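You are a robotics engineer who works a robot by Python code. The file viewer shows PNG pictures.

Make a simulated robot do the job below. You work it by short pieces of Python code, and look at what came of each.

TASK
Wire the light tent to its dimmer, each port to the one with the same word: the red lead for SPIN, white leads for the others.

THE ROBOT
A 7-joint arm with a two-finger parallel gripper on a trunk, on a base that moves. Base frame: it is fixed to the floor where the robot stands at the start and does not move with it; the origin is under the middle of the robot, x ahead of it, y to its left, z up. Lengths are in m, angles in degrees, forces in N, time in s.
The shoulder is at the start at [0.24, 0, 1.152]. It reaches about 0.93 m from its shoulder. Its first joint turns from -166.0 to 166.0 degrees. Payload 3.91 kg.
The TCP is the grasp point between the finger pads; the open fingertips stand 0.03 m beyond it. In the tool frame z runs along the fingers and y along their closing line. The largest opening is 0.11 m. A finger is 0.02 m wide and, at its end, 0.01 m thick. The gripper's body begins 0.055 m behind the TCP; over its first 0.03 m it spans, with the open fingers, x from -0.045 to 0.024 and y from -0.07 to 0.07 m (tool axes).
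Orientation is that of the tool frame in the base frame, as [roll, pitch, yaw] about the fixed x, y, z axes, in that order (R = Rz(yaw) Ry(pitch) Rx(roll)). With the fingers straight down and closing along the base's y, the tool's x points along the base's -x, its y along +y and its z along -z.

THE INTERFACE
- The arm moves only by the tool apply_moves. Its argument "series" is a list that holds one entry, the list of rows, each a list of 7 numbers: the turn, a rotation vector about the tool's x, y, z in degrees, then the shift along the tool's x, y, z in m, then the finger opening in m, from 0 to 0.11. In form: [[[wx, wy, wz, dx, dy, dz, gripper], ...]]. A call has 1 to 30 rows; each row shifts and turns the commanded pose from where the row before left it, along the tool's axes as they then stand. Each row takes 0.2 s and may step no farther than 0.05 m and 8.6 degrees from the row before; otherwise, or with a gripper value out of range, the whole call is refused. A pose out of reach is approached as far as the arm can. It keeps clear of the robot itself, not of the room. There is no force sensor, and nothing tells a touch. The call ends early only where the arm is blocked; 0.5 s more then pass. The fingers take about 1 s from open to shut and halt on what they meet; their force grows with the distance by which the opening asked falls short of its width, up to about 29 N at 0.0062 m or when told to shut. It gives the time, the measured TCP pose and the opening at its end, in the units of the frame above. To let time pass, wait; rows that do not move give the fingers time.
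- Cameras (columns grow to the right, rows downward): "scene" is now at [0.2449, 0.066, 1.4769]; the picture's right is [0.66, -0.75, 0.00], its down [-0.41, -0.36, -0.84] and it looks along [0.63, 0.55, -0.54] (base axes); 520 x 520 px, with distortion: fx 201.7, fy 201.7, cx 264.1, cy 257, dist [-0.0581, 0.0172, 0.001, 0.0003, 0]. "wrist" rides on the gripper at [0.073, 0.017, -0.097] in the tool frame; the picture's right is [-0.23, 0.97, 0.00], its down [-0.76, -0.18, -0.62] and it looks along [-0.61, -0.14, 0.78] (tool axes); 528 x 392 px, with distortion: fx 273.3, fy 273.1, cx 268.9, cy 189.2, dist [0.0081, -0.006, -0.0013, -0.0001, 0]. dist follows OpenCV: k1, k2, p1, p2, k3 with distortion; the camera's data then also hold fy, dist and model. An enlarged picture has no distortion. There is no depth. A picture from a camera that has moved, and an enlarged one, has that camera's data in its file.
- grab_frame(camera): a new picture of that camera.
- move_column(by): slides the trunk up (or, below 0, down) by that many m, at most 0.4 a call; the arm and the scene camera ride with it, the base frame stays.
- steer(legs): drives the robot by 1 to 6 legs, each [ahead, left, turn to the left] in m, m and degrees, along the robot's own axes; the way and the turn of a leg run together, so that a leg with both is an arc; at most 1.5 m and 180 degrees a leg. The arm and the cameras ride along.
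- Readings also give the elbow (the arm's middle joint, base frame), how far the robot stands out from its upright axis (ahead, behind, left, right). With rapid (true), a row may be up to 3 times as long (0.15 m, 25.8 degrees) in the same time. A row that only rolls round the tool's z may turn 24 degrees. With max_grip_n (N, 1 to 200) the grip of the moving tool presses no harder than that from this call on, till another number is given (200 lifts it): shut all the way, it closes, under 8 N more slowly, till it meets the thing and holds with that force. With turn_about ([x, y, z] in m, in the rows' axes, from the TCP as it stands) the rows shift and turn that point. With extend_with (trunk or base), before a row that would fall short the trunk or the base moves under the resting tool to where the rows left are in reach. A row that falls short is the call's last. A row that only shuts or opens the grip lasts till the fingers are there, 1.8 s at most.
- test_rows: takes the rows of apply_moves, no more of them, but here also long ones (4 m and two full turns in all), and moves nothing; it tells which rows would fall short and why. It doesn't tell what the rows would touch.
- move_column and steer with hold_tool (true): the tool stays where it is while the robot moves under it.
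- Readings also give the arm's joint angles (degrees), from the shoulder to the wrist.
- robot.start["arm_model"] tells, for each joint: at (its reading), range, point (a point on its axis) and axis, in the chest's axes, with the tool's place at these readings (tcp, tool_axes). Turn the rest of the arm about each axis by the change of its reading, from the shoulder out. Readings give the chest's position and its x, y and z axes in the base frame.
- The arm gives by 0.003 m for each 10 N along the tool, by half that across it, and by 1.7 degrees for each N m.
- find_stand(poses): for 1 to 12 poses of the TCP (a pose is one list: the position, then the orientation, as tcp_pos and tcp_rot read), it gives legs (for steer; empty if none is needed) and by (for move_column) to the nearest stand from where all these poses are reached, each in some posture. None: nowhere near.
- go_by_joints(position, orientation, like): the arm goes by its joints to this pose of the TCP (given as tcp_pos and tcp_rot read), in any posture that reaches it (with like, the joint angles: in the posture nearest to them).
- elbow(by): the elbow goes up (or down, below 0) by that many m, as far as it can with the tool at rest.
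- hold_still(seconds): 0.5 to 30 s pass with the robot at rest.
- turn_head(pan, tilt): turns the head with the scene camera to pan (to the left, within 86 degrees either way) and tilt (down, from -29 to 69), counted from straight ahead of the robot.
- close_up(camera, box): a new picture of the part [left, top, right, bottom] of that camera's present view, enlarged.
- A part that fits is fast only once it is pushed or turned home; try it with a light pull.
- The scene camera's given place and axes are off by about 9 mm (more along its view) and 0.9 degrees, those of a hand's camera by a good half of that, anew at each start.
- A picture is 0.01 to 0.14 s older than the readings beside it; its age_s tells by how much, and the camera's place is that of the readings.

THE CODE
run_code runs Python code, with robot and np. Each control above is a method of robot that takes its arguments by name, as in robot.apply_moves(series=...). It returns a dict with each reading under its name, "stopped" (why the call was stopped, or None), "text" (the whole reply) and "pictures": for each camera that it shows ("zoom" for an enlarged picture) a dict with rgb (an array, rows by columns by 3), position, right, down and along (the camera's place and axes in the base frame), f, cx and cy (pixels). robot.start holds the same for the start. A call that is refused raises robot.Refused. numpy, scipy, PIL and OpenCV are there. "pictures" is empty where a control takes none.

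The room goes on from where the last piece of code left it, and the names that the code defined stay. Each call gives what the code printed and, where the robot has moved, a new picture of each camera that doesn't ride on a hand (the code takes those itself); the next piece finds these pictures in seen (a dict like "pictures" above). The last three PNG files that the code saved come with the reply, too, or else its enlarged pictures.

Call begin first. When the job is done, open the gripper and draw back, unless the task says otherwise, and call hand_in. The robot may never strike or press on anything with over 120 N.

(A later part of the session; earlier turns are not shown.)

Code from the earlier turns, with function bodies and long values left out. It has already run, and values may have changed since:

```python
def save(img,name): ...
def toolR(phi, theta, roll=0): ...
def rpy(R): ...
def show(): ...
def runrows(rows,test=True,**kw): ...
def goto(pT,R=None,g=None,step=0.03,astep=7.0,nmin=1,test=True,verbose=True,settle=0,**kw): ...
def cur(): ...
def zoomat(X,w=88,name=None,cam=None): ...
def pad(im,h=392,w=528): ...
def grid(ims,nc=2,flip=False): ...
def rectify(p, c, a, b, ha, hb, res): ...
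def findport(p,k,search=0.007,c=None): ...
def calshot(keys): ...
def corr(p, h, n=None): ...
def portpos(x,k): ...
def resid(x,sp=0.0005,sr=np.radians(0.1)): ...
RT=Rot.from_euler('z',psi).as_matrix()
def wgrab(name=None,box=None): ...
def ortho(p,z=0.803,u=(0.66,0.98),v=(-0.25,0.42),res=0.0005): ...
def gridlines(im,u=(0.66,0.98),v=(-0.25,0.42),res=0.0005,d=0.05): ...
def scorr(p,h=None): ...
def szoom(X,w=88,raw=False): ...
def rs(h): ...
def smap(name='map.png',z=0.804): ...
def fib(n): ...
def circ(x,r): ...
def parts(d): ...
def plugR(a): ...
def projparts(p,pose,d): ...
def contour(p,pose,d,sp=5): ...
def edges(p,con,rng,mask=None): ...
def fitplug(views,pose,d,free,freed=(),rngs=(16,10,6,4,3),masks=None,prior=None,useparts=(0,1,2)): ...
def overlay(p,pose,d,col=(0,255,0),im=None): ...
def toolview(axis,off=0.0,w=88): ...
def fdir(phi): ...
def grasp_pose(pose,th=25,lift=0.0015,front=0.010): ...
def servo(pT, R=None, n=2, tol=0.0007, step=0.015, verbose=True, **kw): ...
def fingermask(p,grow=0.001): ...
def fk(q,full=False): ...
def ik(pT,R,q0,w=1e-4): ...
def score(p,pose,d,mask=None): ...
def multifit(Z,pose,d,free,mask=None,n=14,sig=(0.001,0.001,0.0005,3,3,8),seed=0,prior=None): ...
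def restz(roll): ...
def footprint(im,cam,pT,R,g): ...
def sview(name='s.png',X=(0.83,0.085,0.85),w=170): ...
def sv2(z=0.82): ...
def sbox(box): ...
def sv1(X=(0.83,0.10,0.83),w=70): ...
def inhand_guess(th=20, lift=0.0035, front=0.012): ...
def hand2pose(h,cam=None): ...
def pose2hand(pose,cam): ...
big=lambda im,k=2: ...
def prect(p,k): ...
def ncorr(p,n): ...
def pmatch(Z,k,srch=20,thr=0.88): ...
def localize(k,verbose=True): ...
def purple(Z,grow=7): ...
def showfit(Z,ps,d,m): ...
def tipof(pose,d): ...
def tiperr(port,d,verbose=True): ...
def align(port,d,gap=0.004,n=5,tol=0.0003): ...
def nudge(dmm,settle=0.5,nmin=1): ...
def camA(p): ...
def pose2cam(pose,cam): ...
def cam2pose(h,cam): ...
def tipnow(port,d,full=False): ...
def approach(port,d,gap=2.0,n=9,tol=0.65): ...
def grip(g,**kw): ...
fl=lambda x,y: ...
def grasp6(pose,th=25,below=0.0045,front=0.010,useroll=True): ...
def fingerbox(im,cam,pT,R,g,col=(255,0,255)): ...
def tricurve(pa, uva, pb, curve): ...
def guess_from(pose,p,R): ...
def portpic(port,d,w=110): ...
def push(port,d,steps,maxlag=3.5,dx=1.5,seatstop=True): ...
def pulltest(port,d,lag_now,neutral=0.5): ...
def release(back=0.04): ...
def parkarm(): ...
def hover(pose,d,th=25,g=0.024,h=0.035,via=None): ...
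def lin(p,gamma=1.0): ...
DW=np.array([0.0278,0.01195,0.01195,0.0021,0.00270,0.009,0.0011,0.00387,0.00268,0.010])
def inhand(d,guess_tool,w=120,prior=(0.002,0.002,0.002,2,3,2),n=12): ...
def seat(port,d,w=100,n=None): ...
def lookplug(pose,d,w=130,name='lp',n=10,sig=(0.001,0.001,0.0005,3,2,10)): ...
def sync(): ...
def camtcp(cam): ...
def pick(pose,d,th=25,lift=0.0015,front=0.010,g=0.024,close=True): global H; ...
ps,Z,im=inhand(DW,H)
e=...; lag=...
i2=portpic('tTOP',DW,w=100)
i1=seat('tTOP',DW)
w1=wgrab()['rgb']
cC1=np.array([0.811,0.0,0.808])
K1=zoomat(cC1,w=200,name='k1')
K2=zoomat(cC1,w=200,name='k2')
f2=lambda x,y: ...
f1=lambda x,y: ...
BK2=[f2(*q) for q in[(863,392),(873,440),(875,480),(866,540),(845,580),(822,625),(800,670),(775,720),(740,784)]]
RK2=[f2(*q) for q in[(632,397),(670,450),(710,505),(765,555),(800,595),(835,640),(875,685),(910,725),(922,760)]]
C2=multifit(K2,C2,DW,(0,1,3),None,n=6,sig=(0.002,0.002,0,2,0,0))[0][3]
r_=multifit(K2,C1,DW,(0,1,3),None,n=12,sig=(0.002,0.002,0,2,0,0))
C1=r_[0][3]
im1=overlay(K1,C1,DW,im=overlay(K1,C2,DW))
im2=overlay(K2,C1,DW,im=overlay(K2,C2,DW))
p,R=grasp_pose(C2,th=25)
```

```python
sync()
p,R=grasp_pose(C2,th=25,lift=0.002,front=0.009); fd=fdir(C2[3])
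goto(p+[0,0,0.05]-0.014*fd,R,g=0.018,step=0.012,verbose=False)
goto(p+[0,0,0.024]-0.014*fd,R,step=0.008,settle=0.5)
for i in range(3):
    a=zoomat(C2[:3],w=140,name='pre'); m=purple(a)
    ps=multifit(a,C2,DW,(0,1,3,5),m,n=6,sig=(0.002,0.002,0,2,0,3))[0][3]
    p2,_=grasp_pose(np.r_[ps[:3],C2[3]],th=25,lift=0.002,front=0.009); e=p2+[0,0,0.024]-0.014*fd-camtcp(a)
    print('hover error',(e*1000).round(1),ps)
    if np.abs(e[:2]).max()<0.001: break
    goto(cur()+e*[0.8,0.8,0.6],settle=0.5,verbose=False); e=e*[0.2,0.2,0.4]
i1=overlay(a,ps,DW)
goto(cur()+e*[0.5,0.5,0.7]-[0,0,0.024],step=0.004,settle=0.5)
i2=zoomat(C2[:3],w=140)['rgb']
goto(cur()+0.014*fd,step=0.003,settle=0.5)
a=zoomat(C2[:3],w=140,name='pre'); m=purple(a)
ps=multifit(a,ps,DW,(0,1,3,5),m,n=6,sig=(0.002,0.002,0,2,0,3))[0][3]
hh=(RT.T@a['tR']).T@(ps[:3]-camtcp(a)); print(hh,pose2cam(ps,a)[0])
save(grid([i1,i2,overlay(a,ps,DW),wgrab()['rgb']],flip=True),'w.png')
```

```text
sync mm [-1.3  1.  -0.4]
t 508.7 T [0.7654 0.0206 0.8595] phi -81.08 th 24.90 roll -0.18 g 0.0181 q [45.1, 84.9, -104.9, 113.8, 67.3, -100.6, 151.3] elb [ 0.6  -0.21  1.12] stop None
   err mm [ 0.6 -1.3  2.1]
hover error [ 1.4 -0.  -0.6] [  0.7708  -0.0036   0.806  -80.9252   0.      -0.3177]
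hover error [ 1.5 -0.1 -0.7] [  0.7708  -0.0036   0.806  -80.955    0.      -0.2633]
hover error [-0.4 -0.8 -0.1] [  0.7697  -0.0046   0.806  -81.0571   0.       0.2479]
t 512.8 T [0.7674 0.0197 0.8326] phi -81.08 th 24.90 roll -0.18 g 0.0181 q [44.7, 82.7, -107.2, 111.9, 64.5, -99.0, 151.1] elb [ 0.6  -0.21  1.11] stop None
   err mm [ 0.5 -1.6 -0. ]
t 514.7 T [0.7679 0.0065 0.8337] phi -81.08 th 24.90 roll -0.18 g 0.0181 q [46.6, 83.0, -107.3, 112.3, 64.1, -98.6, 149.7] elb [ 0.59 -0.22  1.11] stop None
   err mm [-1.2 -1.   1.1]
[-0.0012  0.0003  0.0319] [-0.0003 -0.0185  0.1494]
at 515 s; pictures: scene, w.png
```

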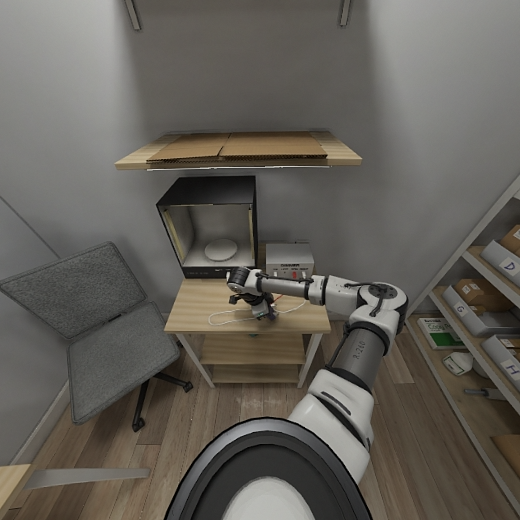

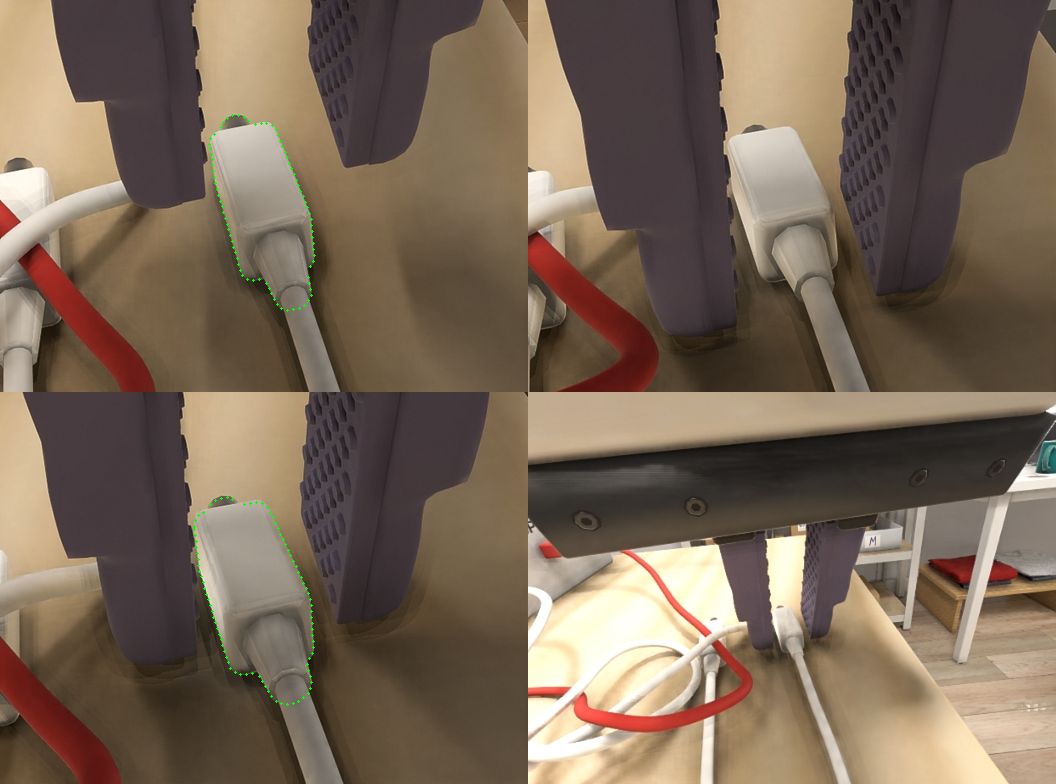

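```python
goto(cur()+0.0015*fd-[0,0,0.0005],settle=0.5,verbose=False)
a=zoomat(C2[:3],w=140,name='pre'); m=purple(a)
ps=multifit(a,ps,DW,(0,1,3,5),m,n=4,sig=(0.001,0.001,0,2,0,3))[0][3]
hh=(RT.T@a['tR']).T@(ps[:3]-camtcp(a)); print(hh,pose2cam(ps,a)[0])
grip(0.0,max_grip_n=28)
H=(hh*[1,0,1],guess_from(np.r_[C2[:2],0.806,C2[3],0,0],p,R)[1])
goto(cur()+[-0.004,0.006,0.04],step=0.008,verbose=False)
goto([0.76,0.12,0.99],toolR(-40,25),step=0.012,astep=4,verbose=False)
goto([0.78,0.26,1.01],toolR(20,25),step=0.012,astep=4,settle=0.5); i1=sv2()
goto([0.81,0.34,0.95],toolR(50,25),step=0.012,astep=4,settle=0.5); i2=sv2()
save(np.vstack([i1,i2]),'s.png'); save(grid([wgrab()['rgb']],1,flip=True),'w.png')
```

```text
[ 0.0015 -0.0006  0.0275] [-0.0011 -0.0171  0.1445]
grip 0.011
t 525.9 T [0.7829 0.26   1.0113] phi 19.83 th 24.70 roll 0.27 g 0.011 q [29.6, 97.3, -87.7, 117.4, 74.4, -79.6, 70.5] elb [ 0.65 -0.13  1.2 ] stop None
   err mm [ 2.9 -0.   1.3]
t 529.0 T [0.8104 0.3387 0.9505] phi 50.13 th 25.00 roll 0.27 g 0.011 q [21.1, 90.6, -92.7, 103.6, 75.9, -66.2, 35.7] elb [ 0.67 -0.08  1.15] stop None
   err mm [ 0.4 -1.3  0.5]
at 529 s; pictures: scene, s.png, w.png
```

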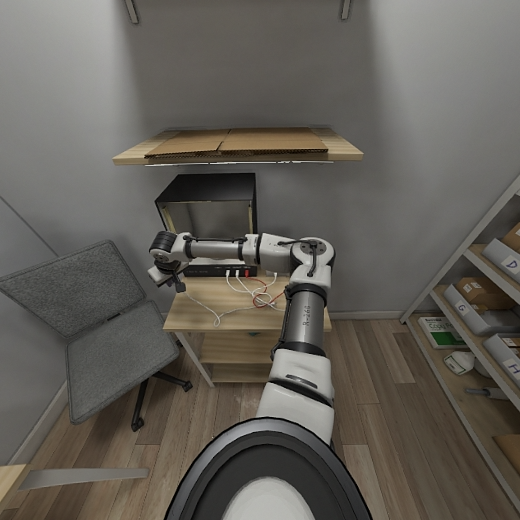

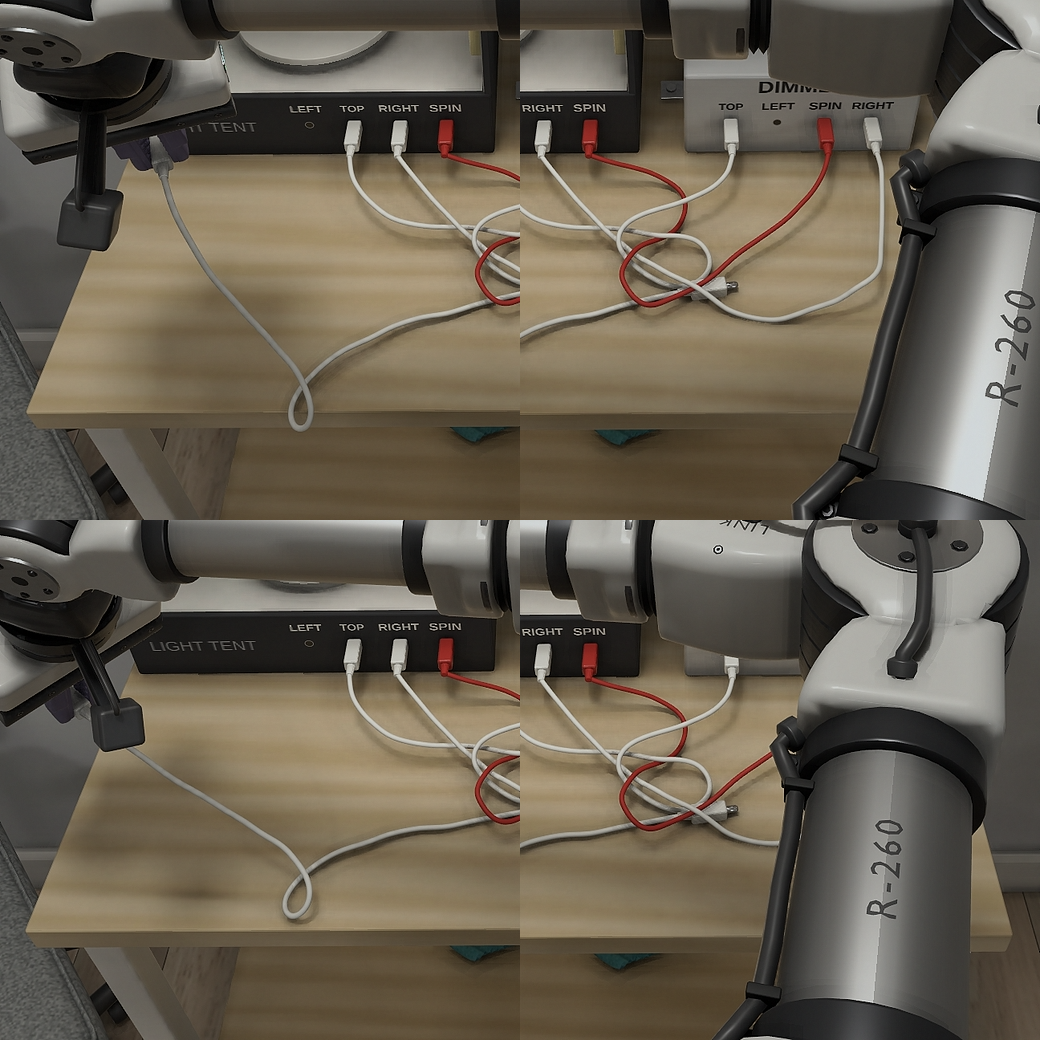

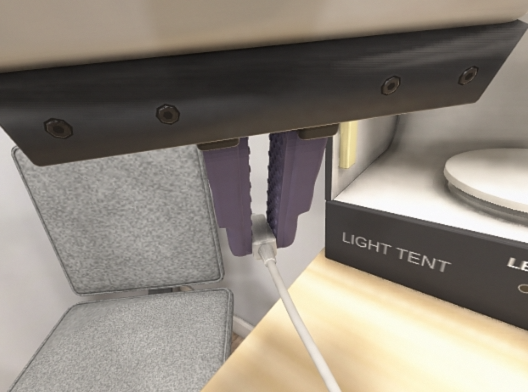

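```python
ims=[]
sl=lambda: szoom([0.78,0.17,0.85],130)['rgb']
goto([0.79,0.26,1.0],toolR(0,25),step=0.012,astep=5,verbose=False)
goto([0.78,0.22,1.04],toolR(-80,15),step=0.012,astep=5,settle=0.5); ims.append(sl())
goto([0.78,0.23,1.09],step=0.008,settle=0.5); ims.append(sl())
save(np.hstack(ims),'s.png')
```

```text
t 535.5 T [0.7813 0.2182 1.0402] phi -79.93 th 14.90 roll -0.48 g 0.011 q [20.8, 104.3, -89.8, 98.9, 98.8, -101.9, 157.1] elb [ 0.66 -0.08  1.24] stop None
   err mm [ 1.3 -1.8  0.2]
t 537.7 T [0.7809 0.2281 1.0905] phi -79.68 th 14.90 roll -0.29 g 0.011 q [19.2, 107.6, -86.3, 95.5, 102.3, -105.6, 155.9] elb [ 0.66 -0.06  1.27] stop None
   err mm [ 0.9 -1.9  0.5]
at 538 s; pictures: scene, s.png
```

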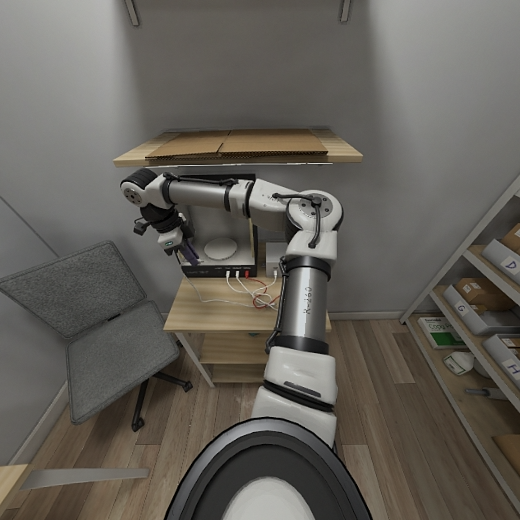

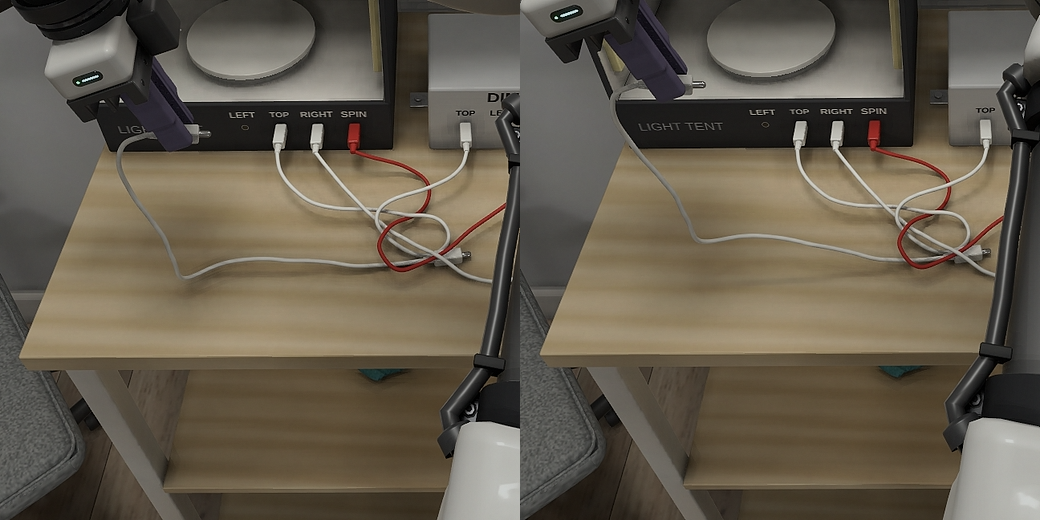

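```python
goto([0.78,0.29,1.08],toolR(-10,22),step=0.012,astep=4,verbose=False)
goto([0.82,0.31,0.95],toolR(0,25),step=0.01,astep=4,settle=0.5); i1=sl()
goto([0.87,0.25,0.885],step=0.008,verbose=False)
goto([0.895,0.2176,0.872],step=0.008,settle=0.5); i2=sl()
save(np.hstack([i1,i2]),'s.png')
ps,Z,im=inhand(DW,H); save(grid([wgrab()['rgb'],im],flip=True),'z.png')
```

```text
t 545.4 T [0.8186 0.3085 0.9517] phi -0.04 th 24.40 roll -0.09 g 0.011 q [15.3, 96.3, -97.9, 103.1, 69.6, -80.4, 90.8] elb [ 0.68 -0.05  1.19] stop None
   err mm [-1.4 -1.5  1.7]
t 550.6 T [0.8951 0.2165 0.8721] phi -0.04 th 24.40 roll -0.09 g 0.011 q [24.7, 91.4, -104.4, 96.5, 65.0, -69.2, 79.1] elb [ 0.67 -0.1   1.15] stop None
   err mm [ 0.1 -1.1  0.1]
   robust [ 0.9061  0.216   0.8464  0.2482 -1.2    -0.0827] [-0.0005 -0.0175  0.1454]
   linear [ 0.906   0.2161  0.8464  0.3495 -0.9639  0.4557] [-0.0005 -0.0175  0.1453] res 0.20 n 53  tool frame [ 0.0007 -0.0004  0.0279]
at 551 s; pictures: scene, s.png, z.png
```

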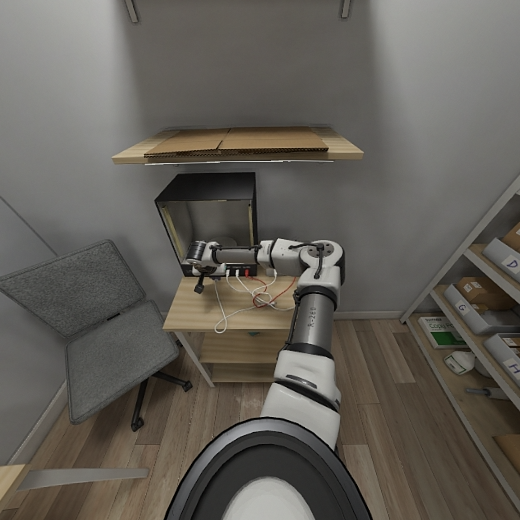

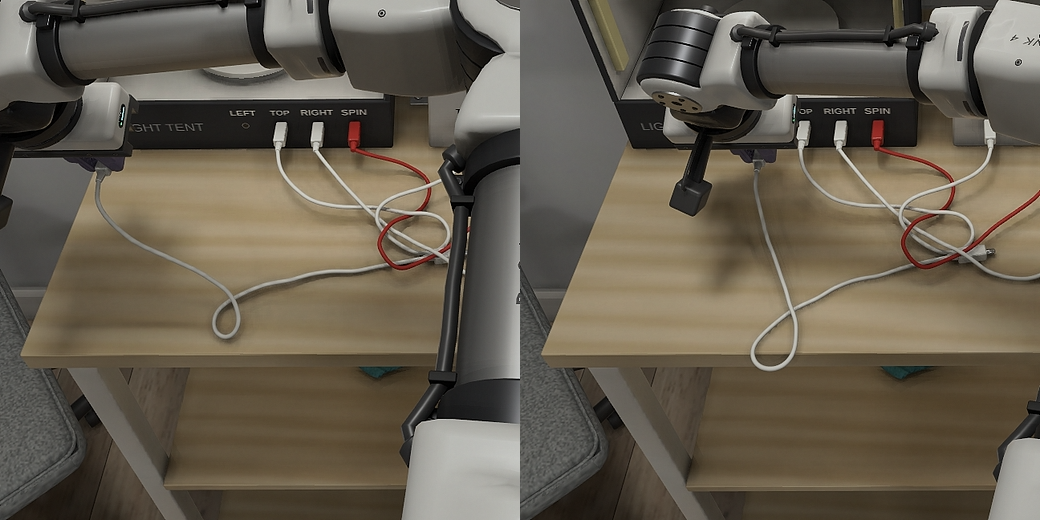

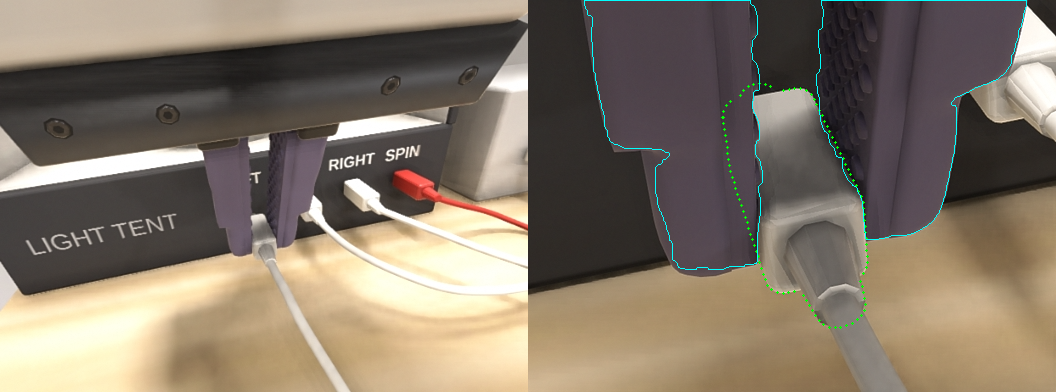

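```python
ps[3]=0.1; ps[4]=-0.7
HC=pose2cam(ps,Z); HC=(HC[0]*0.1463/HC[0][2],HC[1]); H=pose2hand(cam2pose(HC,Z),Z)
localize('t')
approach('tLEFT',DW,gap=2.8)
i1=portpic('tLEFT',DW,w=100)
e,lag=push('tLEFT',DW,4,maxlag=2.8)
if e[0]>1.2: e,lag=push('tLEFT',DW,10,maxlag=5.5)
i2=portpic('tLEFT',DW,w=100); save(grid([i1,i2],flip=True),'w.png')
```

```text
loc n=9 med res 0.02 px  rot [-0.02 -0.01  0.01] shift mm [0.09 0.21 0.09]
   tip-port [-25.67  -1.34   6.02] yaw 0.11 pitch -0.70
   tip-port [-6.79 -0.66 -0.53] yaw 0.08 pitch -0.74
   tip-port [-2.73  0.24  0.53] yaw 0.11 pitch -0.68
   tip-port [-1.71  0.72  0.93] lag [ 0.4 -0.6 -0.7] yaw 0.18 pitch -0.72 g 0.011 panel shift [ 1.   0.6 -0.6]
   tip-port [ 0.11 -0.16  0.57] lag [ 0.1  0.3 -0.3] yaw -0.01 pitch -0.83 g 0.011 panel shift [-0.2  0.2 -0.5]
   tip-port [ 1.17 -0.08  0.6 ] lag [ 0.6  0.2 -0.3] yaw -0.08 pitch -0.86 g 0.011 panel shift [ 0.1 -0.2 -0.9]
   tip-port [ 1.8  -0.13  0.53] lag [ 1.4  0.2 -0.3] yaw -0.10 pitch -1.03 g 0.011 panel shift [-0.1 -0.1 -0.3]
   tip-port [ 3.3  -0.15  0.48] lag [ 1.4  0.3 -0.2] yaw -0.16 pitch -1.13 g 0.011 panel shift [0.5 1.9 0.5]
   tip-port [ 3.93 -0.21  0.47] lag [ 2.3  0.3 -0.2] yaw -0.07 pitch -1.28 g 0.011 panel shift [-0.  -0.5 -0.1]
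   tip-port [ 4.42 -0.07  0.58] lag [ 3.3  0.2 -0.3] yaw -0.09 pitch -1.39 g 0.011 panel shift [-0.1  0.2 -1.2]
   tip-port [ 7.14 -0.13  0.39] lag [ 2.1  0.3 -0.1] yaw -0.27 pitch -1.35 g 0.011 panel shift [ 0.3  1.2 -1.9]
   tip-port [ 7.96 -0.05  0.5 ] lag [ 2.8  0.2 -0.2] yaw -0.22 pitch -1.37 g 0.011 panel shift [0.3 0.7 0.6]
   tip-port [8.17 0.03 0.51] lag [ 4.1  0.1 -0.3] yaw 0.00 pitch -1.53 g 0.011 panel shift [ 0.4  0.8 -0.5]
   tip-port [ 8.34 -0.05  0.43] lag [ 5.4  0.2 -0.2] yaw -0.05 pitch -1.72 g 0.011 panel shift [-0.1 -1.1  0.3]
at 564 s; pictures: scene, w.png
```

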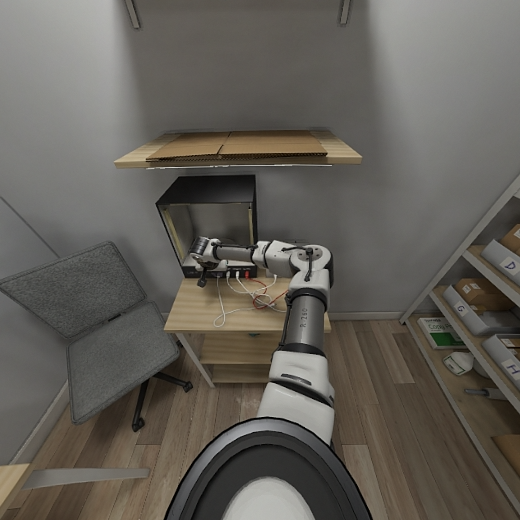

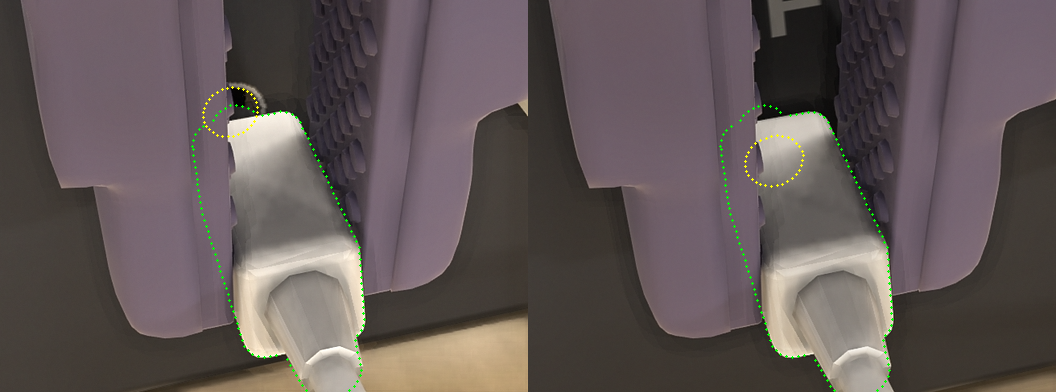

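```python
e,lag=push('tLEFT',DW,1,maxlag=9,dx=1.0)
pulltest('tLEFT',DW,lag[0],neutral=0.2)
release()
i1=seat('tLEFT',DW); w1=wgrab()['rgb']
goto([0.82,0.10,0.95],toolR(-20,15),g=0.06,verbose=False)
goto([0.812,-0.02,0.90],toolR(-81,10),settle=0.5); sync()
K2=zoomat([0.812,-0.015,0.808],w=200,name='k2')
r_=multifit(K2,C1,DW,(0,1,3,5),None,n=12,sig=(0.002,0.002,0,2,0,5)); print(r_[0]); C1n=r_[0][3]
p,R=grasp_pose(C1n,th=20); fd=fdir(C1n[3])
im2=fingerbox(overlay(K2,C1n,DW),K2,p+0.045*fd,R,0.02)
save(grid([w1,i1,wgrab()['rgb'],im2],flip=True),'w.png')
```

```text
tip-port [ 8.51 -0.14  0.37] lag [ 6.2  0.3 -0.1] yaw -0.11 pitch -1.85 g 0.011 panel shift [0.6 0.9 0.3]
   tip-port [ 8.45 -0.1   0.5 ] lag [ 0.3  0.2 -0.2] yaw -0.05 pitch -1.08 g 0.011 panel shift [-0.4 -0.1 -0.9]
   tip-port [ 8.48 -0.13  0.47] lag [-0.8  0.2 -0.2] yaw -0.05 pitch -1.07 g 0.011 panel shift [-0.4 -0.1 -0.9]
   tip-port [ 8.5  -0.13  0.47] lag [-1.8  0.3 -0.2] yaw -0.05 pitch -1.06 g 0.011 panel shift [-0.4 -0.1 -0.9]
   tip-port [ 8.62 -0.16  0.4 ] lag [ 0.6  0.3 -0.1] yaw -0.12 pitch -1.23 g 0.011 panel shift [0.1 0.5 0.5]
grip 0.0262
t 572.7 T [0.8783 0.218  0.9182] phi 0.13 th 21.90 roll -0.19 g 0.0262 q [26.1, 92.0, -99.0, 99.2, 69.0, -75.3, 77.2] elb [ 0.66 -0.11  1.16] stop None
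   err mm [-0.3 -1.6  1.7]
   loc n=11 med res 0.02 px  rot [-0.01 -0.01  0.03] shift mm [ 0.59  0.18 -0.03]
tLEFT gap mm -0.46 [ 0.46 -0.22  0.02] [0.1 0.2 1.2] res 0.19
t 577.0 T [ 0.8133 -0.0213  0.9036] phi -81.07 th 9.90 roll -0.39 g 0.0599 q [53.4, 91.0, -97.0, 106.8, 82.2, -90.3, 134.6] elb [ 0.57 -0.25  1.15] stop None
   err mm [ 1.3 -1.3  3.6]
   sync mm [ 1.  -0.8  3.1]
(np.float32(0.12553683), np.float64(0.1693300266252053), 85, array([  0.8091,   0.0009,   0.806 , -80.9495,   0.    ,   0.1481]))
at 577 s; pictures: scene, w.png
```

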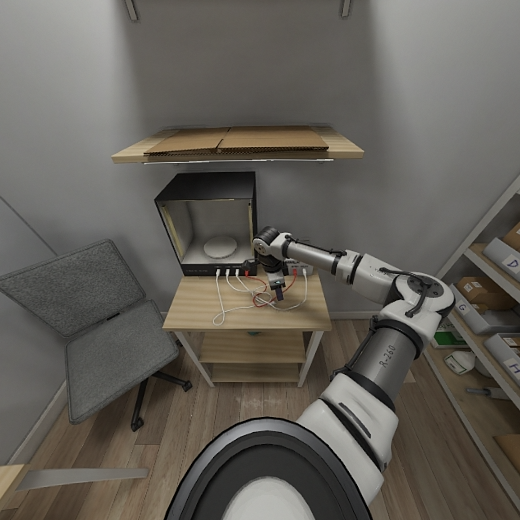

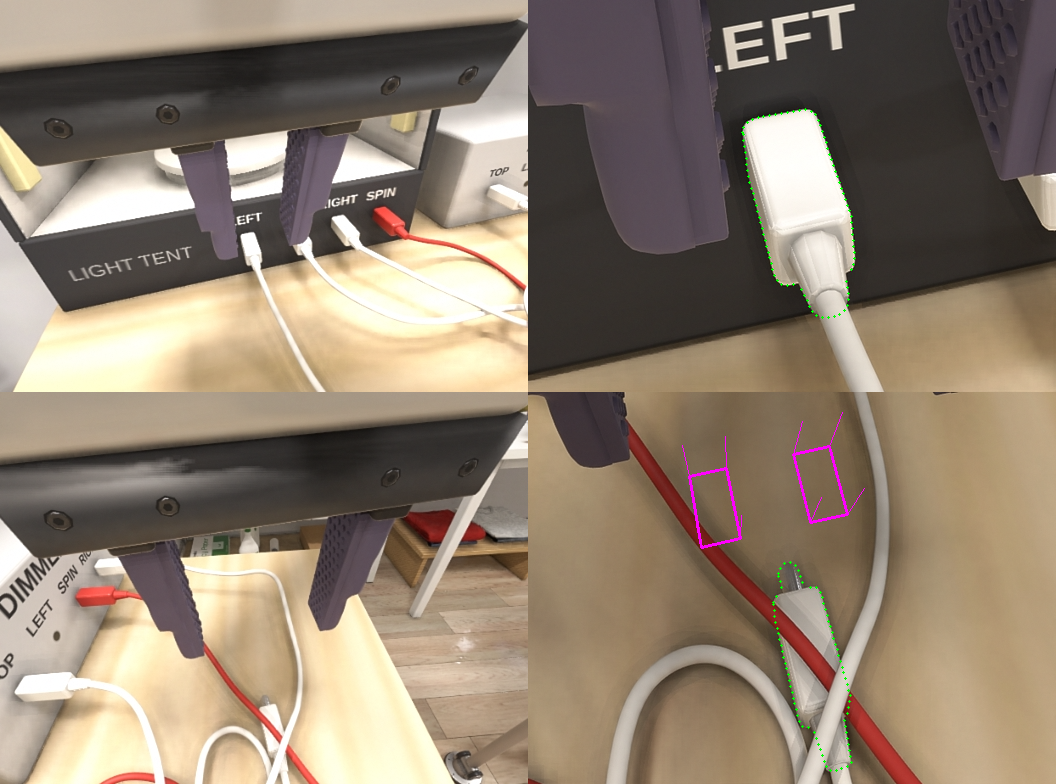

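```python
p,R=grasp_pose(C1n,th=20,lift=0.0025,front=0.010)
goto(p+0.06*fd+[0,0,0.04],R,g=0.021,step=0.012,settle=0.5); sync()
goto(p+0.06*fd,R,step=0.005,settle=0.5)
ims=[wgrab(None,[170,20,390,184])['rgb']]
for s_ in(0.04,0.024):
    goto(p+s_*fd,R,step=0.003,settle=0.5); ims.append(wgrab(None,[170,20,390,184])['rgb'])
a=wgrab('pre',[200,70,350,181]); m=purple(a)
r_=multifit(a,C1n,DW,(0,1,3),m,n=8,sig=(0.002,0.002,0,2,0,3)); ps=r_[0][3]; print(r_[0],(RT.T@a['tR']).T@(ps[:3]-camtcp(a)))
ims.append(overlay(a,ps,DW))
save(grid(ims,flip=True),'w.png')
```

```text
t 578.6 T [ 0.8163 -0.0478  0.8739] phi -80.94 th 19.80 roll -0.38 g 0.0208 q [51.8, 91.6, -103.0, 106.3, 74.3, -91.7, 136.7] elb [ 0.57 -0.25  1.15] stop None
   err mm [-0.7  1.  -0.2]
   sync mm [-1.1  0.8 -0.7]
t 581.1 T [ 0.818  -0.0495  0.8331] phi -80.94 th 19.80 roll -0.38 g 0.0208 q [50.9, 88.2, -106.7, 104.2, 70.4, -88.9, 137.1] elb [ 0.58 -0.24  1.13] stop None
   err mm [ 1.  -0.7 -1. ]
t 583.2 T [ 0.8141 -0.0299  0.8337] phi -80.94 th 19.80 roll -0.38 g 0.0208 q [48.7, 89.9, -106.5, 105.1, 72.5, -89.4, 139.7] elb [ 0.58 -0.23  1.13] stop None
   err mm [ 0.3 -0.9 -0.4]
t 585.2 T [ 0.8116 -0.0145  0.8337] phi -80.94 th 19.80 roll -0.38 g 0.0208 q [47.2, 89.3, -106.1, 105.6, 72.6, -90.4, 141.5] elb [ 0.59 -0.22  1.12] stop None
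   err mm [ 0.3 -1.2 -0.4]
(np.float32(0.12807633), np.float64(0.4822902526303173), 109, array([  0.8089,  -0.0001,   0.806 , -80.7421,   0.    ,   0.1481])) [ 0.0232 -0.0001  0.0217]
at 585 s; pictures: scene, w.png
```

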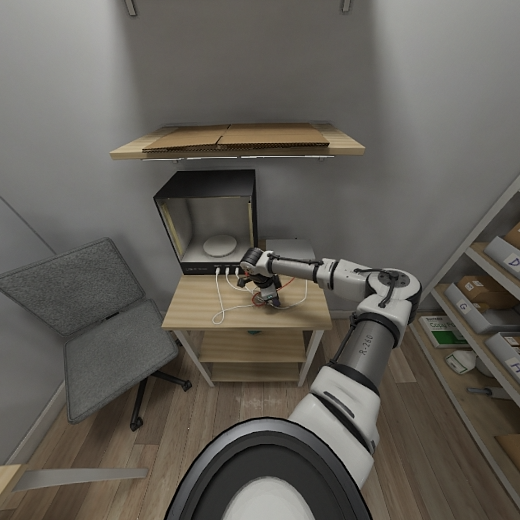

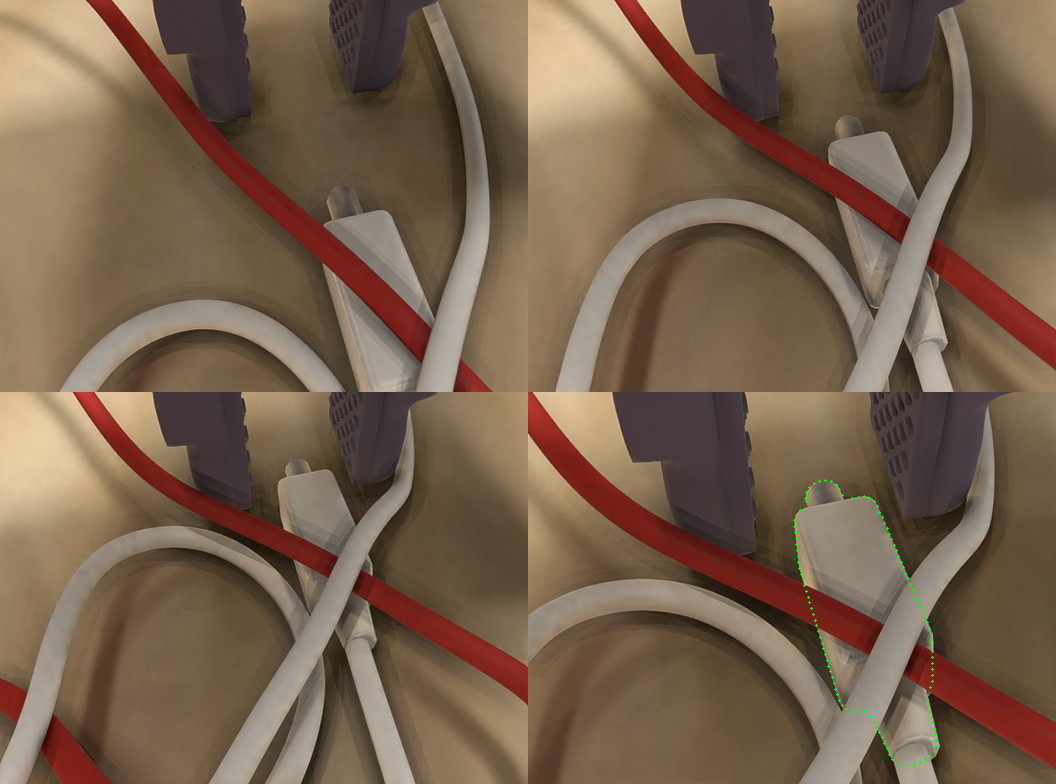

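```python
ims=[]
for s_ in(0.012,-0.003,0.0):
    goto(p+s_*fd,R,step=0.003,settle=0.5); ims.append(wgrab(None,[170,50,390,214])['rgb'])
a=wgrab('pre',[200,90,340,194]); m=purple(a)
r_=multifit(a,ps,DW,(0,1,3),m,n=10,sig=(0.002,0.003,0,2,0,3)); ps=r_[0][3]; hh=(RT.T@a['tR']).T@(ps[:3]-camtcp(a)); print(r_[0],hh,pose2cam(ps,a)[0],guess_from(C1n,p,R)[0])
ims.append(overlay(a,ps,DW))
save(grid(ims,flip=True),'w.png')
```

```text
t 587.0 T [ 0.8099 -0.0024  0.8332] phi -80.94 th 19.90 roll -0.38 g 0.0208 q [46.0, 88.9, -105.8, 105.9, 72.6, -91.1, 142.9] elb [ 0.6  -0.22  1.12] stop None
   err mm [ 0.5 -1.  -0.9]
t 589.2 T [0.8072 0.0125 0.8339] phi -80.94 th 20.00 roll -0.38 g 0.0208 q [44.2, 89.7, -105.7, 106.2, 73.8, -91.4, 144.8] elb [ 0.61 -0.21  1.12] stop None
   err mm [ 0.1 -0.9 -0.2]
t 590.2 T [0.8066 0.0099 0.8344] phi -80.94 th 19.90 roll -0.38 g 0.0208 q [44.6, 89.7, -105.7, 106.3, 73.7, -91.3, 144.5] elb [ 0.61 -0.21  1.12] stop None
   err mm [-1.  -0.6  0.3]
(np.float32(0.13186541), np.float64(0.8913586843243122), 104, array([  0.8076,  -0.    ,   0.806 , -80.4777,   0.    ,   0.1481])) [ 0.0001 -0.0007  0.0322] [-0.001  -0.0189  0.1491] [0.0005 0.     0.0297]
at 590 s; pictures: scene, w.png
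```

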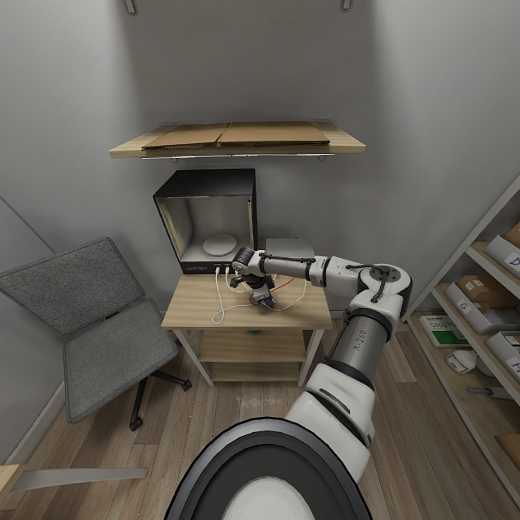

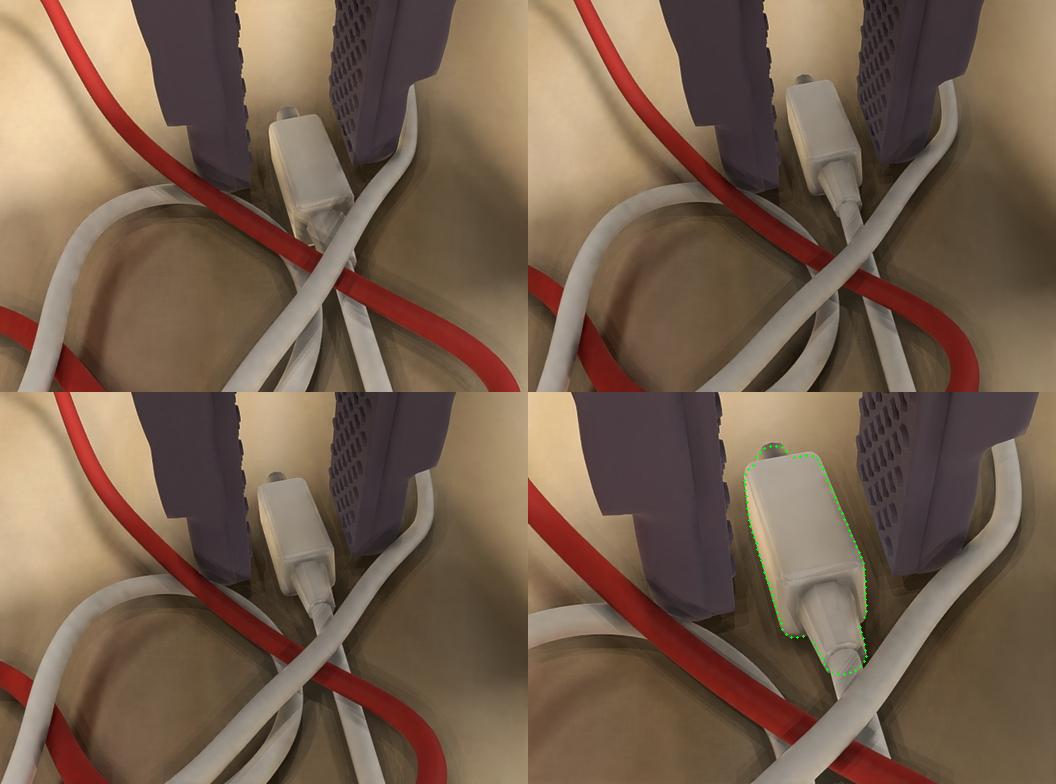

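```python
goto(cur()-[0,0,0.0012],settle=0.5,verbose=False)
a=wgrab('pre',[200,90,340,194]); m=purple(a)
ps=multifit(a,ps,DW,(0,1,3,5),m,n=6,sig=(0.001,0.001,0,2,0,3))[0][3]; hh=(RT.T@a['tR']).T@(ps[:3]-camtcp(a)); print(hh,pose2cam(ps,a)[0])
grip(0.0,max_grip_n=28); i0=wgrab(None,[170,50,390,214])['rgb']
H=(hh*[1,0,1],guess_from(np.r_[C1n[:2],0.806,C1n[3],0,0],p,R)[1])
goto(cur()+0.04*fd+[0,0,0.006],step=0.005,verbose=False)
goto([0.825,-0.06,0.875],toolR(-55,20),step=0.006,astep=3,settle=0.5); i1=sv2()
goto([0.865,-0.062,0.89],toolR(-10,20),step=0.006,astep=3,settle=0.5); i2=sv2()
save(np.vstack([i1,i2]),'s.png'); save(grid([i0,wgrab()['rgb']],flip=True),'w.png')
```

```text
[ 0.0012 -0.0001  0.0276] [-0.0008 -0.0171  0.1447]
grip 0.011
t 597.3 T [ 0.8258 -0.0614  0.8743] phi -55.27 th 20.00 roll -0.47 g 0.011 q [56.2, 93.5, -104.8, 110.3, 69.3, -82.5, 112.6] elb [ 0.55 -0.26  1.16] stop None
   err mm [ 0.8 -1.4 -0.7]
t 601.1 T [ 0.8668 -0.063   0.8893] phi -10.13 th 19.60 roll 0.19 g 0.011 q [60.6, 94.1, -103.6, 107.4, 72.1, -65.4, 62.3] elb [ 0.53 -0.28  1.17] stop None
   err mm [ 1.8 -1.  -0.7]
at 601 s; pictures: scene, s.png, w.png
```

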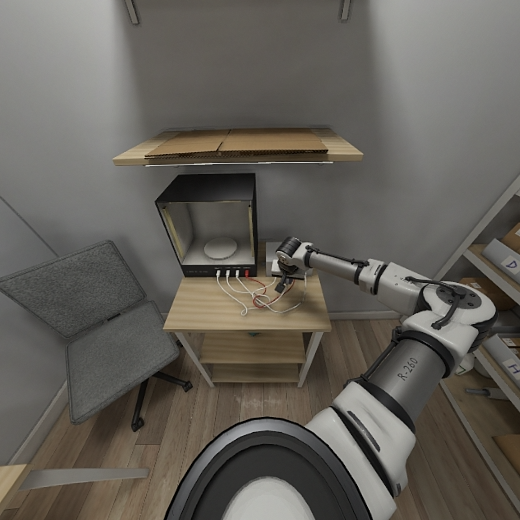

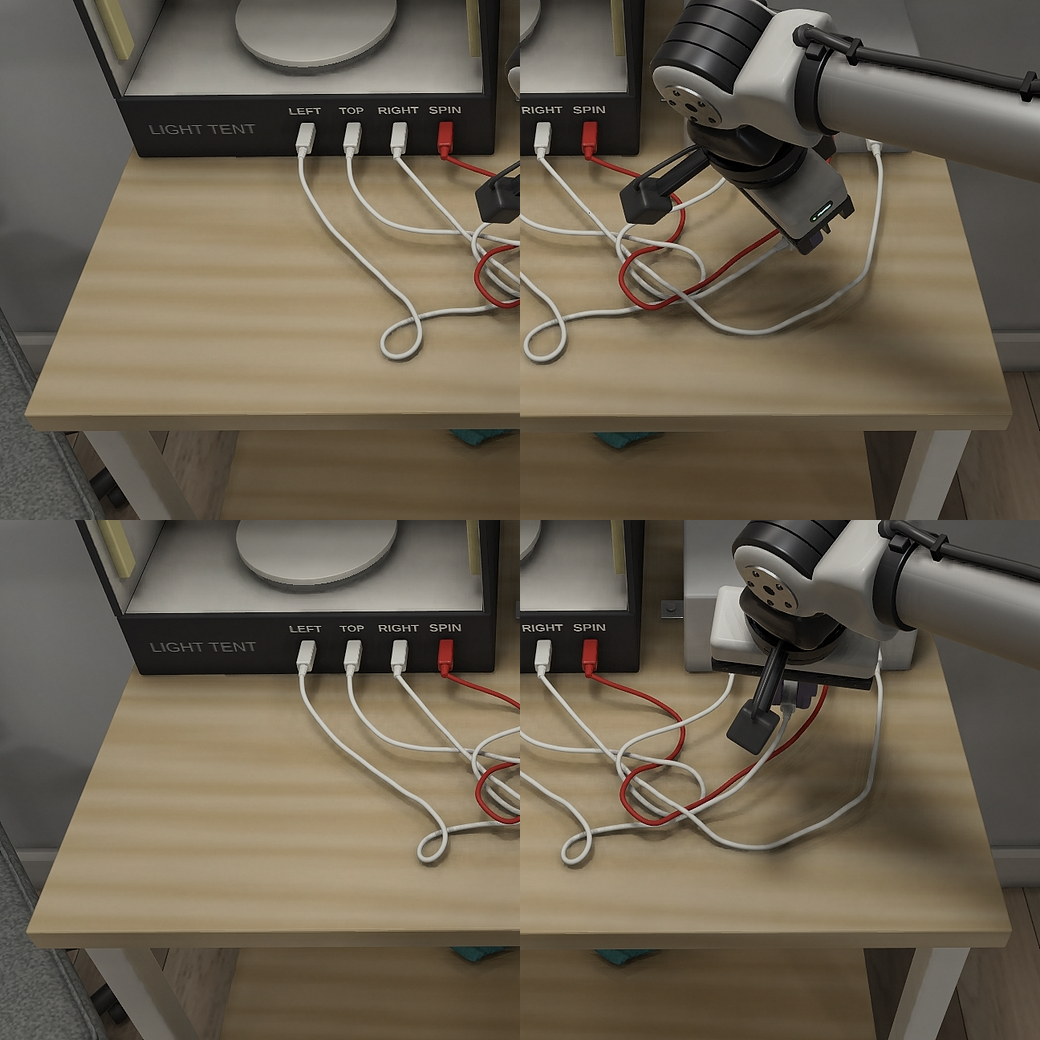

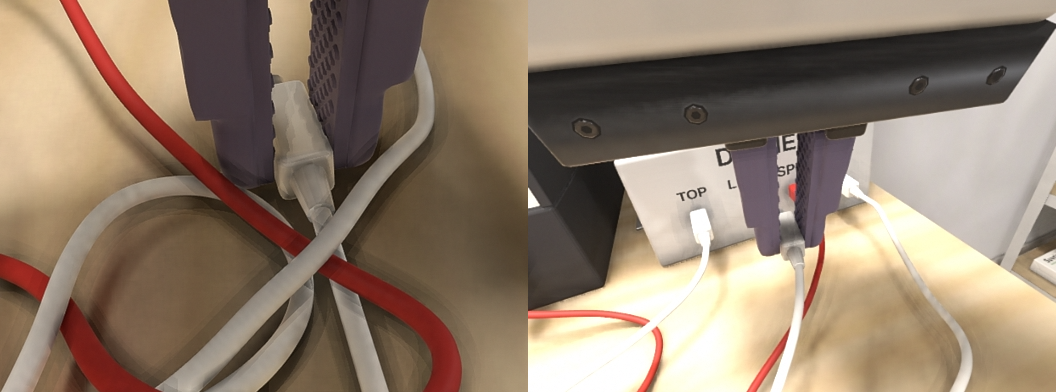

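```python
goto([0.90,-0.062,0.873],toolR(0,20),step=0.005,astep=3,settle=0.5)
ps,Z,im=inhand(DW,H); save(grid([wgrab()['rgb'],im],flip=True),'z.png'); save(sv2(),'s.png')
```

```text
t 603.5 T [ 0.9006 -0.0622  0.8696] phi -0.07 th 19.50 roll 0.09 g 0.011 q [57.1, 90.7, -104.7, 98.7, 74.0, -61.3, 47.0] elb [ 0.55 -0.27  1.15] stop None
   err mm [ 0.6 -0.2 -3.4]
   robust [ 0.9093 -0.0612  0.8447  0.0404 -0.0571  0.489 ] [-0.0005 -0.017   0.1443]
   linear [ 0.9097 -0.0613  0.8445 -0.0916 -0.135   0.1854] [-0.0005 -0.017   0.1448] res 0.30 n 64  tool frame [-0.0002  0.0008  0.0267]
at 604 s; pictures: scene, z.png, s.png
```

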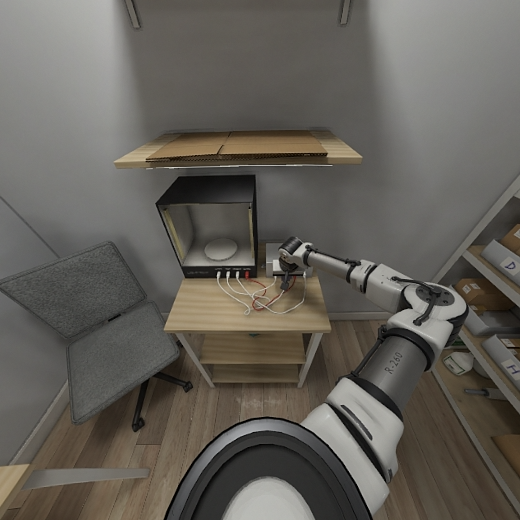

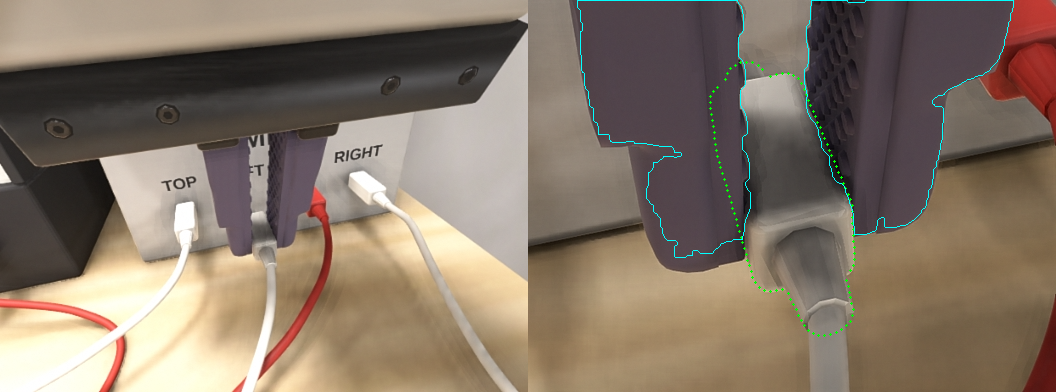

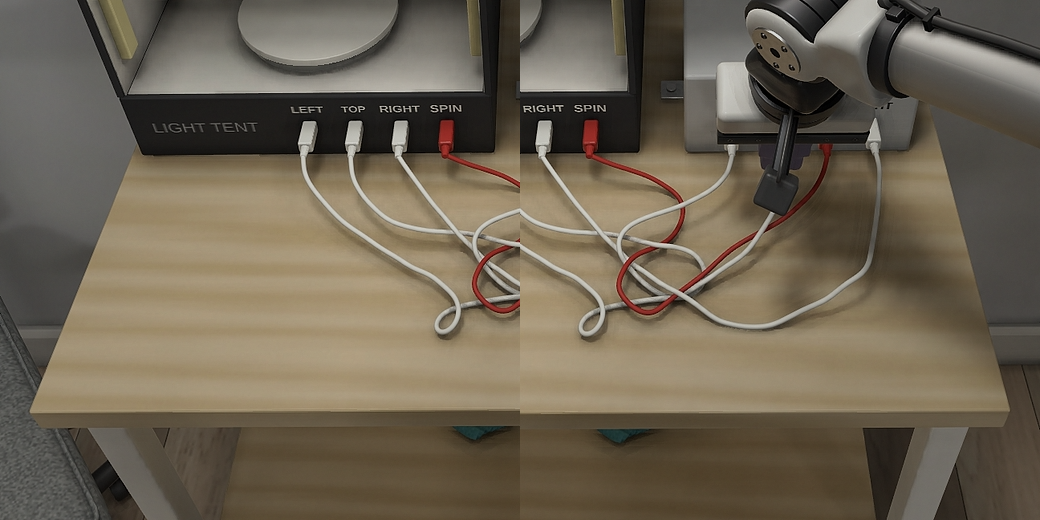

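```python
HC=pose2cam(ps,Z); HC=(HC[0]*0.1453/HC[0][2],HC[1]); H=pose2hand(cam2pose(HC,Z),Z)
localize('d')
approach('dLEFT',DW,gap=2.8)
i1=portpic('dLEFT',DW,w=100)
e,lag=push('dLEFT',DW,4,maxlag=2.8)
if e[0]>1.2: e,lag=push('dLEFT',DW,10,maxlag=5.5)
i2=portpic('dLEFT',DW,w=100); save(grid([i1,i2],flip=True),'w.png'); save(sv2(),'s.png')
```

```text
loc n=8 med res 0.02 px  rot [-0.06 -0.02 -0.05] shift mm [-0.1  -0.28 -0.02]
   tip-port [-22.14   0.41   4.1 ] yaw -0.14 pitch -0.14
   tip-port [-5.32 -0.4   1.02] yaw -0.15 pitch -0.20
   tip-port [-2.91  0.43  0.98] yaw -0.16 pitch -0.20
   tip-port [-2.93  0.43  1.03] yaw -0.15 pitch -0.20
   tip-port [-2.87 -0.88 -0.48] yaw -0.21 pitch -0.19
   tip-port [-2.88 -0.84 -0.39] yaw -0.21 pitch -0.19
   tip-port [-3.95  0.22 -0.46] yaw -0.17 pitch -0.20
   tip-port [-2.96  0.16  0.49] yaw -0.18 pitch -0.23
   tip-port [-1.57  0.1   0.41] lag [ 0.6 -0.3 -0.3] yaw -0.13 pitch -0.32 g 0.011 panel shift [ 0.1  0.1 -1.2]
   tip-port [ 0.42 -0.03  0.15] lag [ 0.1 -0.2 -0. ] yaw -0.19 pitch -0.38 g 0.011 panel shift [-0.1 -1.5  0.3]
   tip-port [ 1.15 -0.02  0.15] lag [ 0.9 -0.2 -0. ] yaw -0.16 pitch -0.32 g 0.011 panel shift [ 0.5 -0.7 -0.3]
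   tip-port [ 2.04 -0.03  0.15] lag [ 1.5 -0.2 -0. ] yaw -0.21 pitch -0.52 g 0.011 panel shift [ 0.7 -1.1 -0.8]
   tip-port [ 2.7  -0.03  0.13] lag [ 2.3 -0.2 -0. ] yaw -0.23 pitch -0.44 g 0.011 panel shift [ 0.7 -1.1 -0.8]
   tip-port [ 3.59 -0.02  0.13] lag [ 2.9 -0.2 -0. ] yaw -0.22 pitch -0.48 g 0.011 panel shift [ 0.4 -0.2 -0.7]
   tip-port [ 4.57 -0.05  0.08] lag [ 3.4 -0.2  0. ] yaw -0.28 pitch -0.69 g 0.011 panel shift [ 0.1 -0.5 -0.3]
   tip-port [ 5.88 -0.05  0.15] lag [ 3.6 -0.2 -0. ] yaw -0.01 pitch -0.56 g 0.011 panel shift [ 1.6 -0.7 -0.2]
   tip-port [ 8.07 -0.03  0.12] lag [ 2.9 -0.2 -0. ] yaw -0.05 pitch -0.68 g 0.011 panel shift [-0.  -1.6  0.1]
   tip-port [ 8.93 -0.05  0.11] lag [ 3.6 -0.2  0. ] yaw -0.08 pitch -0.71 g 0.011 panel shift [ 0.6 -0.   0.2]
   tip-port [ 8.94 -0.04  0.11] lag [ 5.1 -0.2  0. ] yaw -0.10 pitch -0.97 g 0.011 panel shift [-0.6 -0.3  0.3]
at 621 s; pictures: scene, w.png, s.png
```

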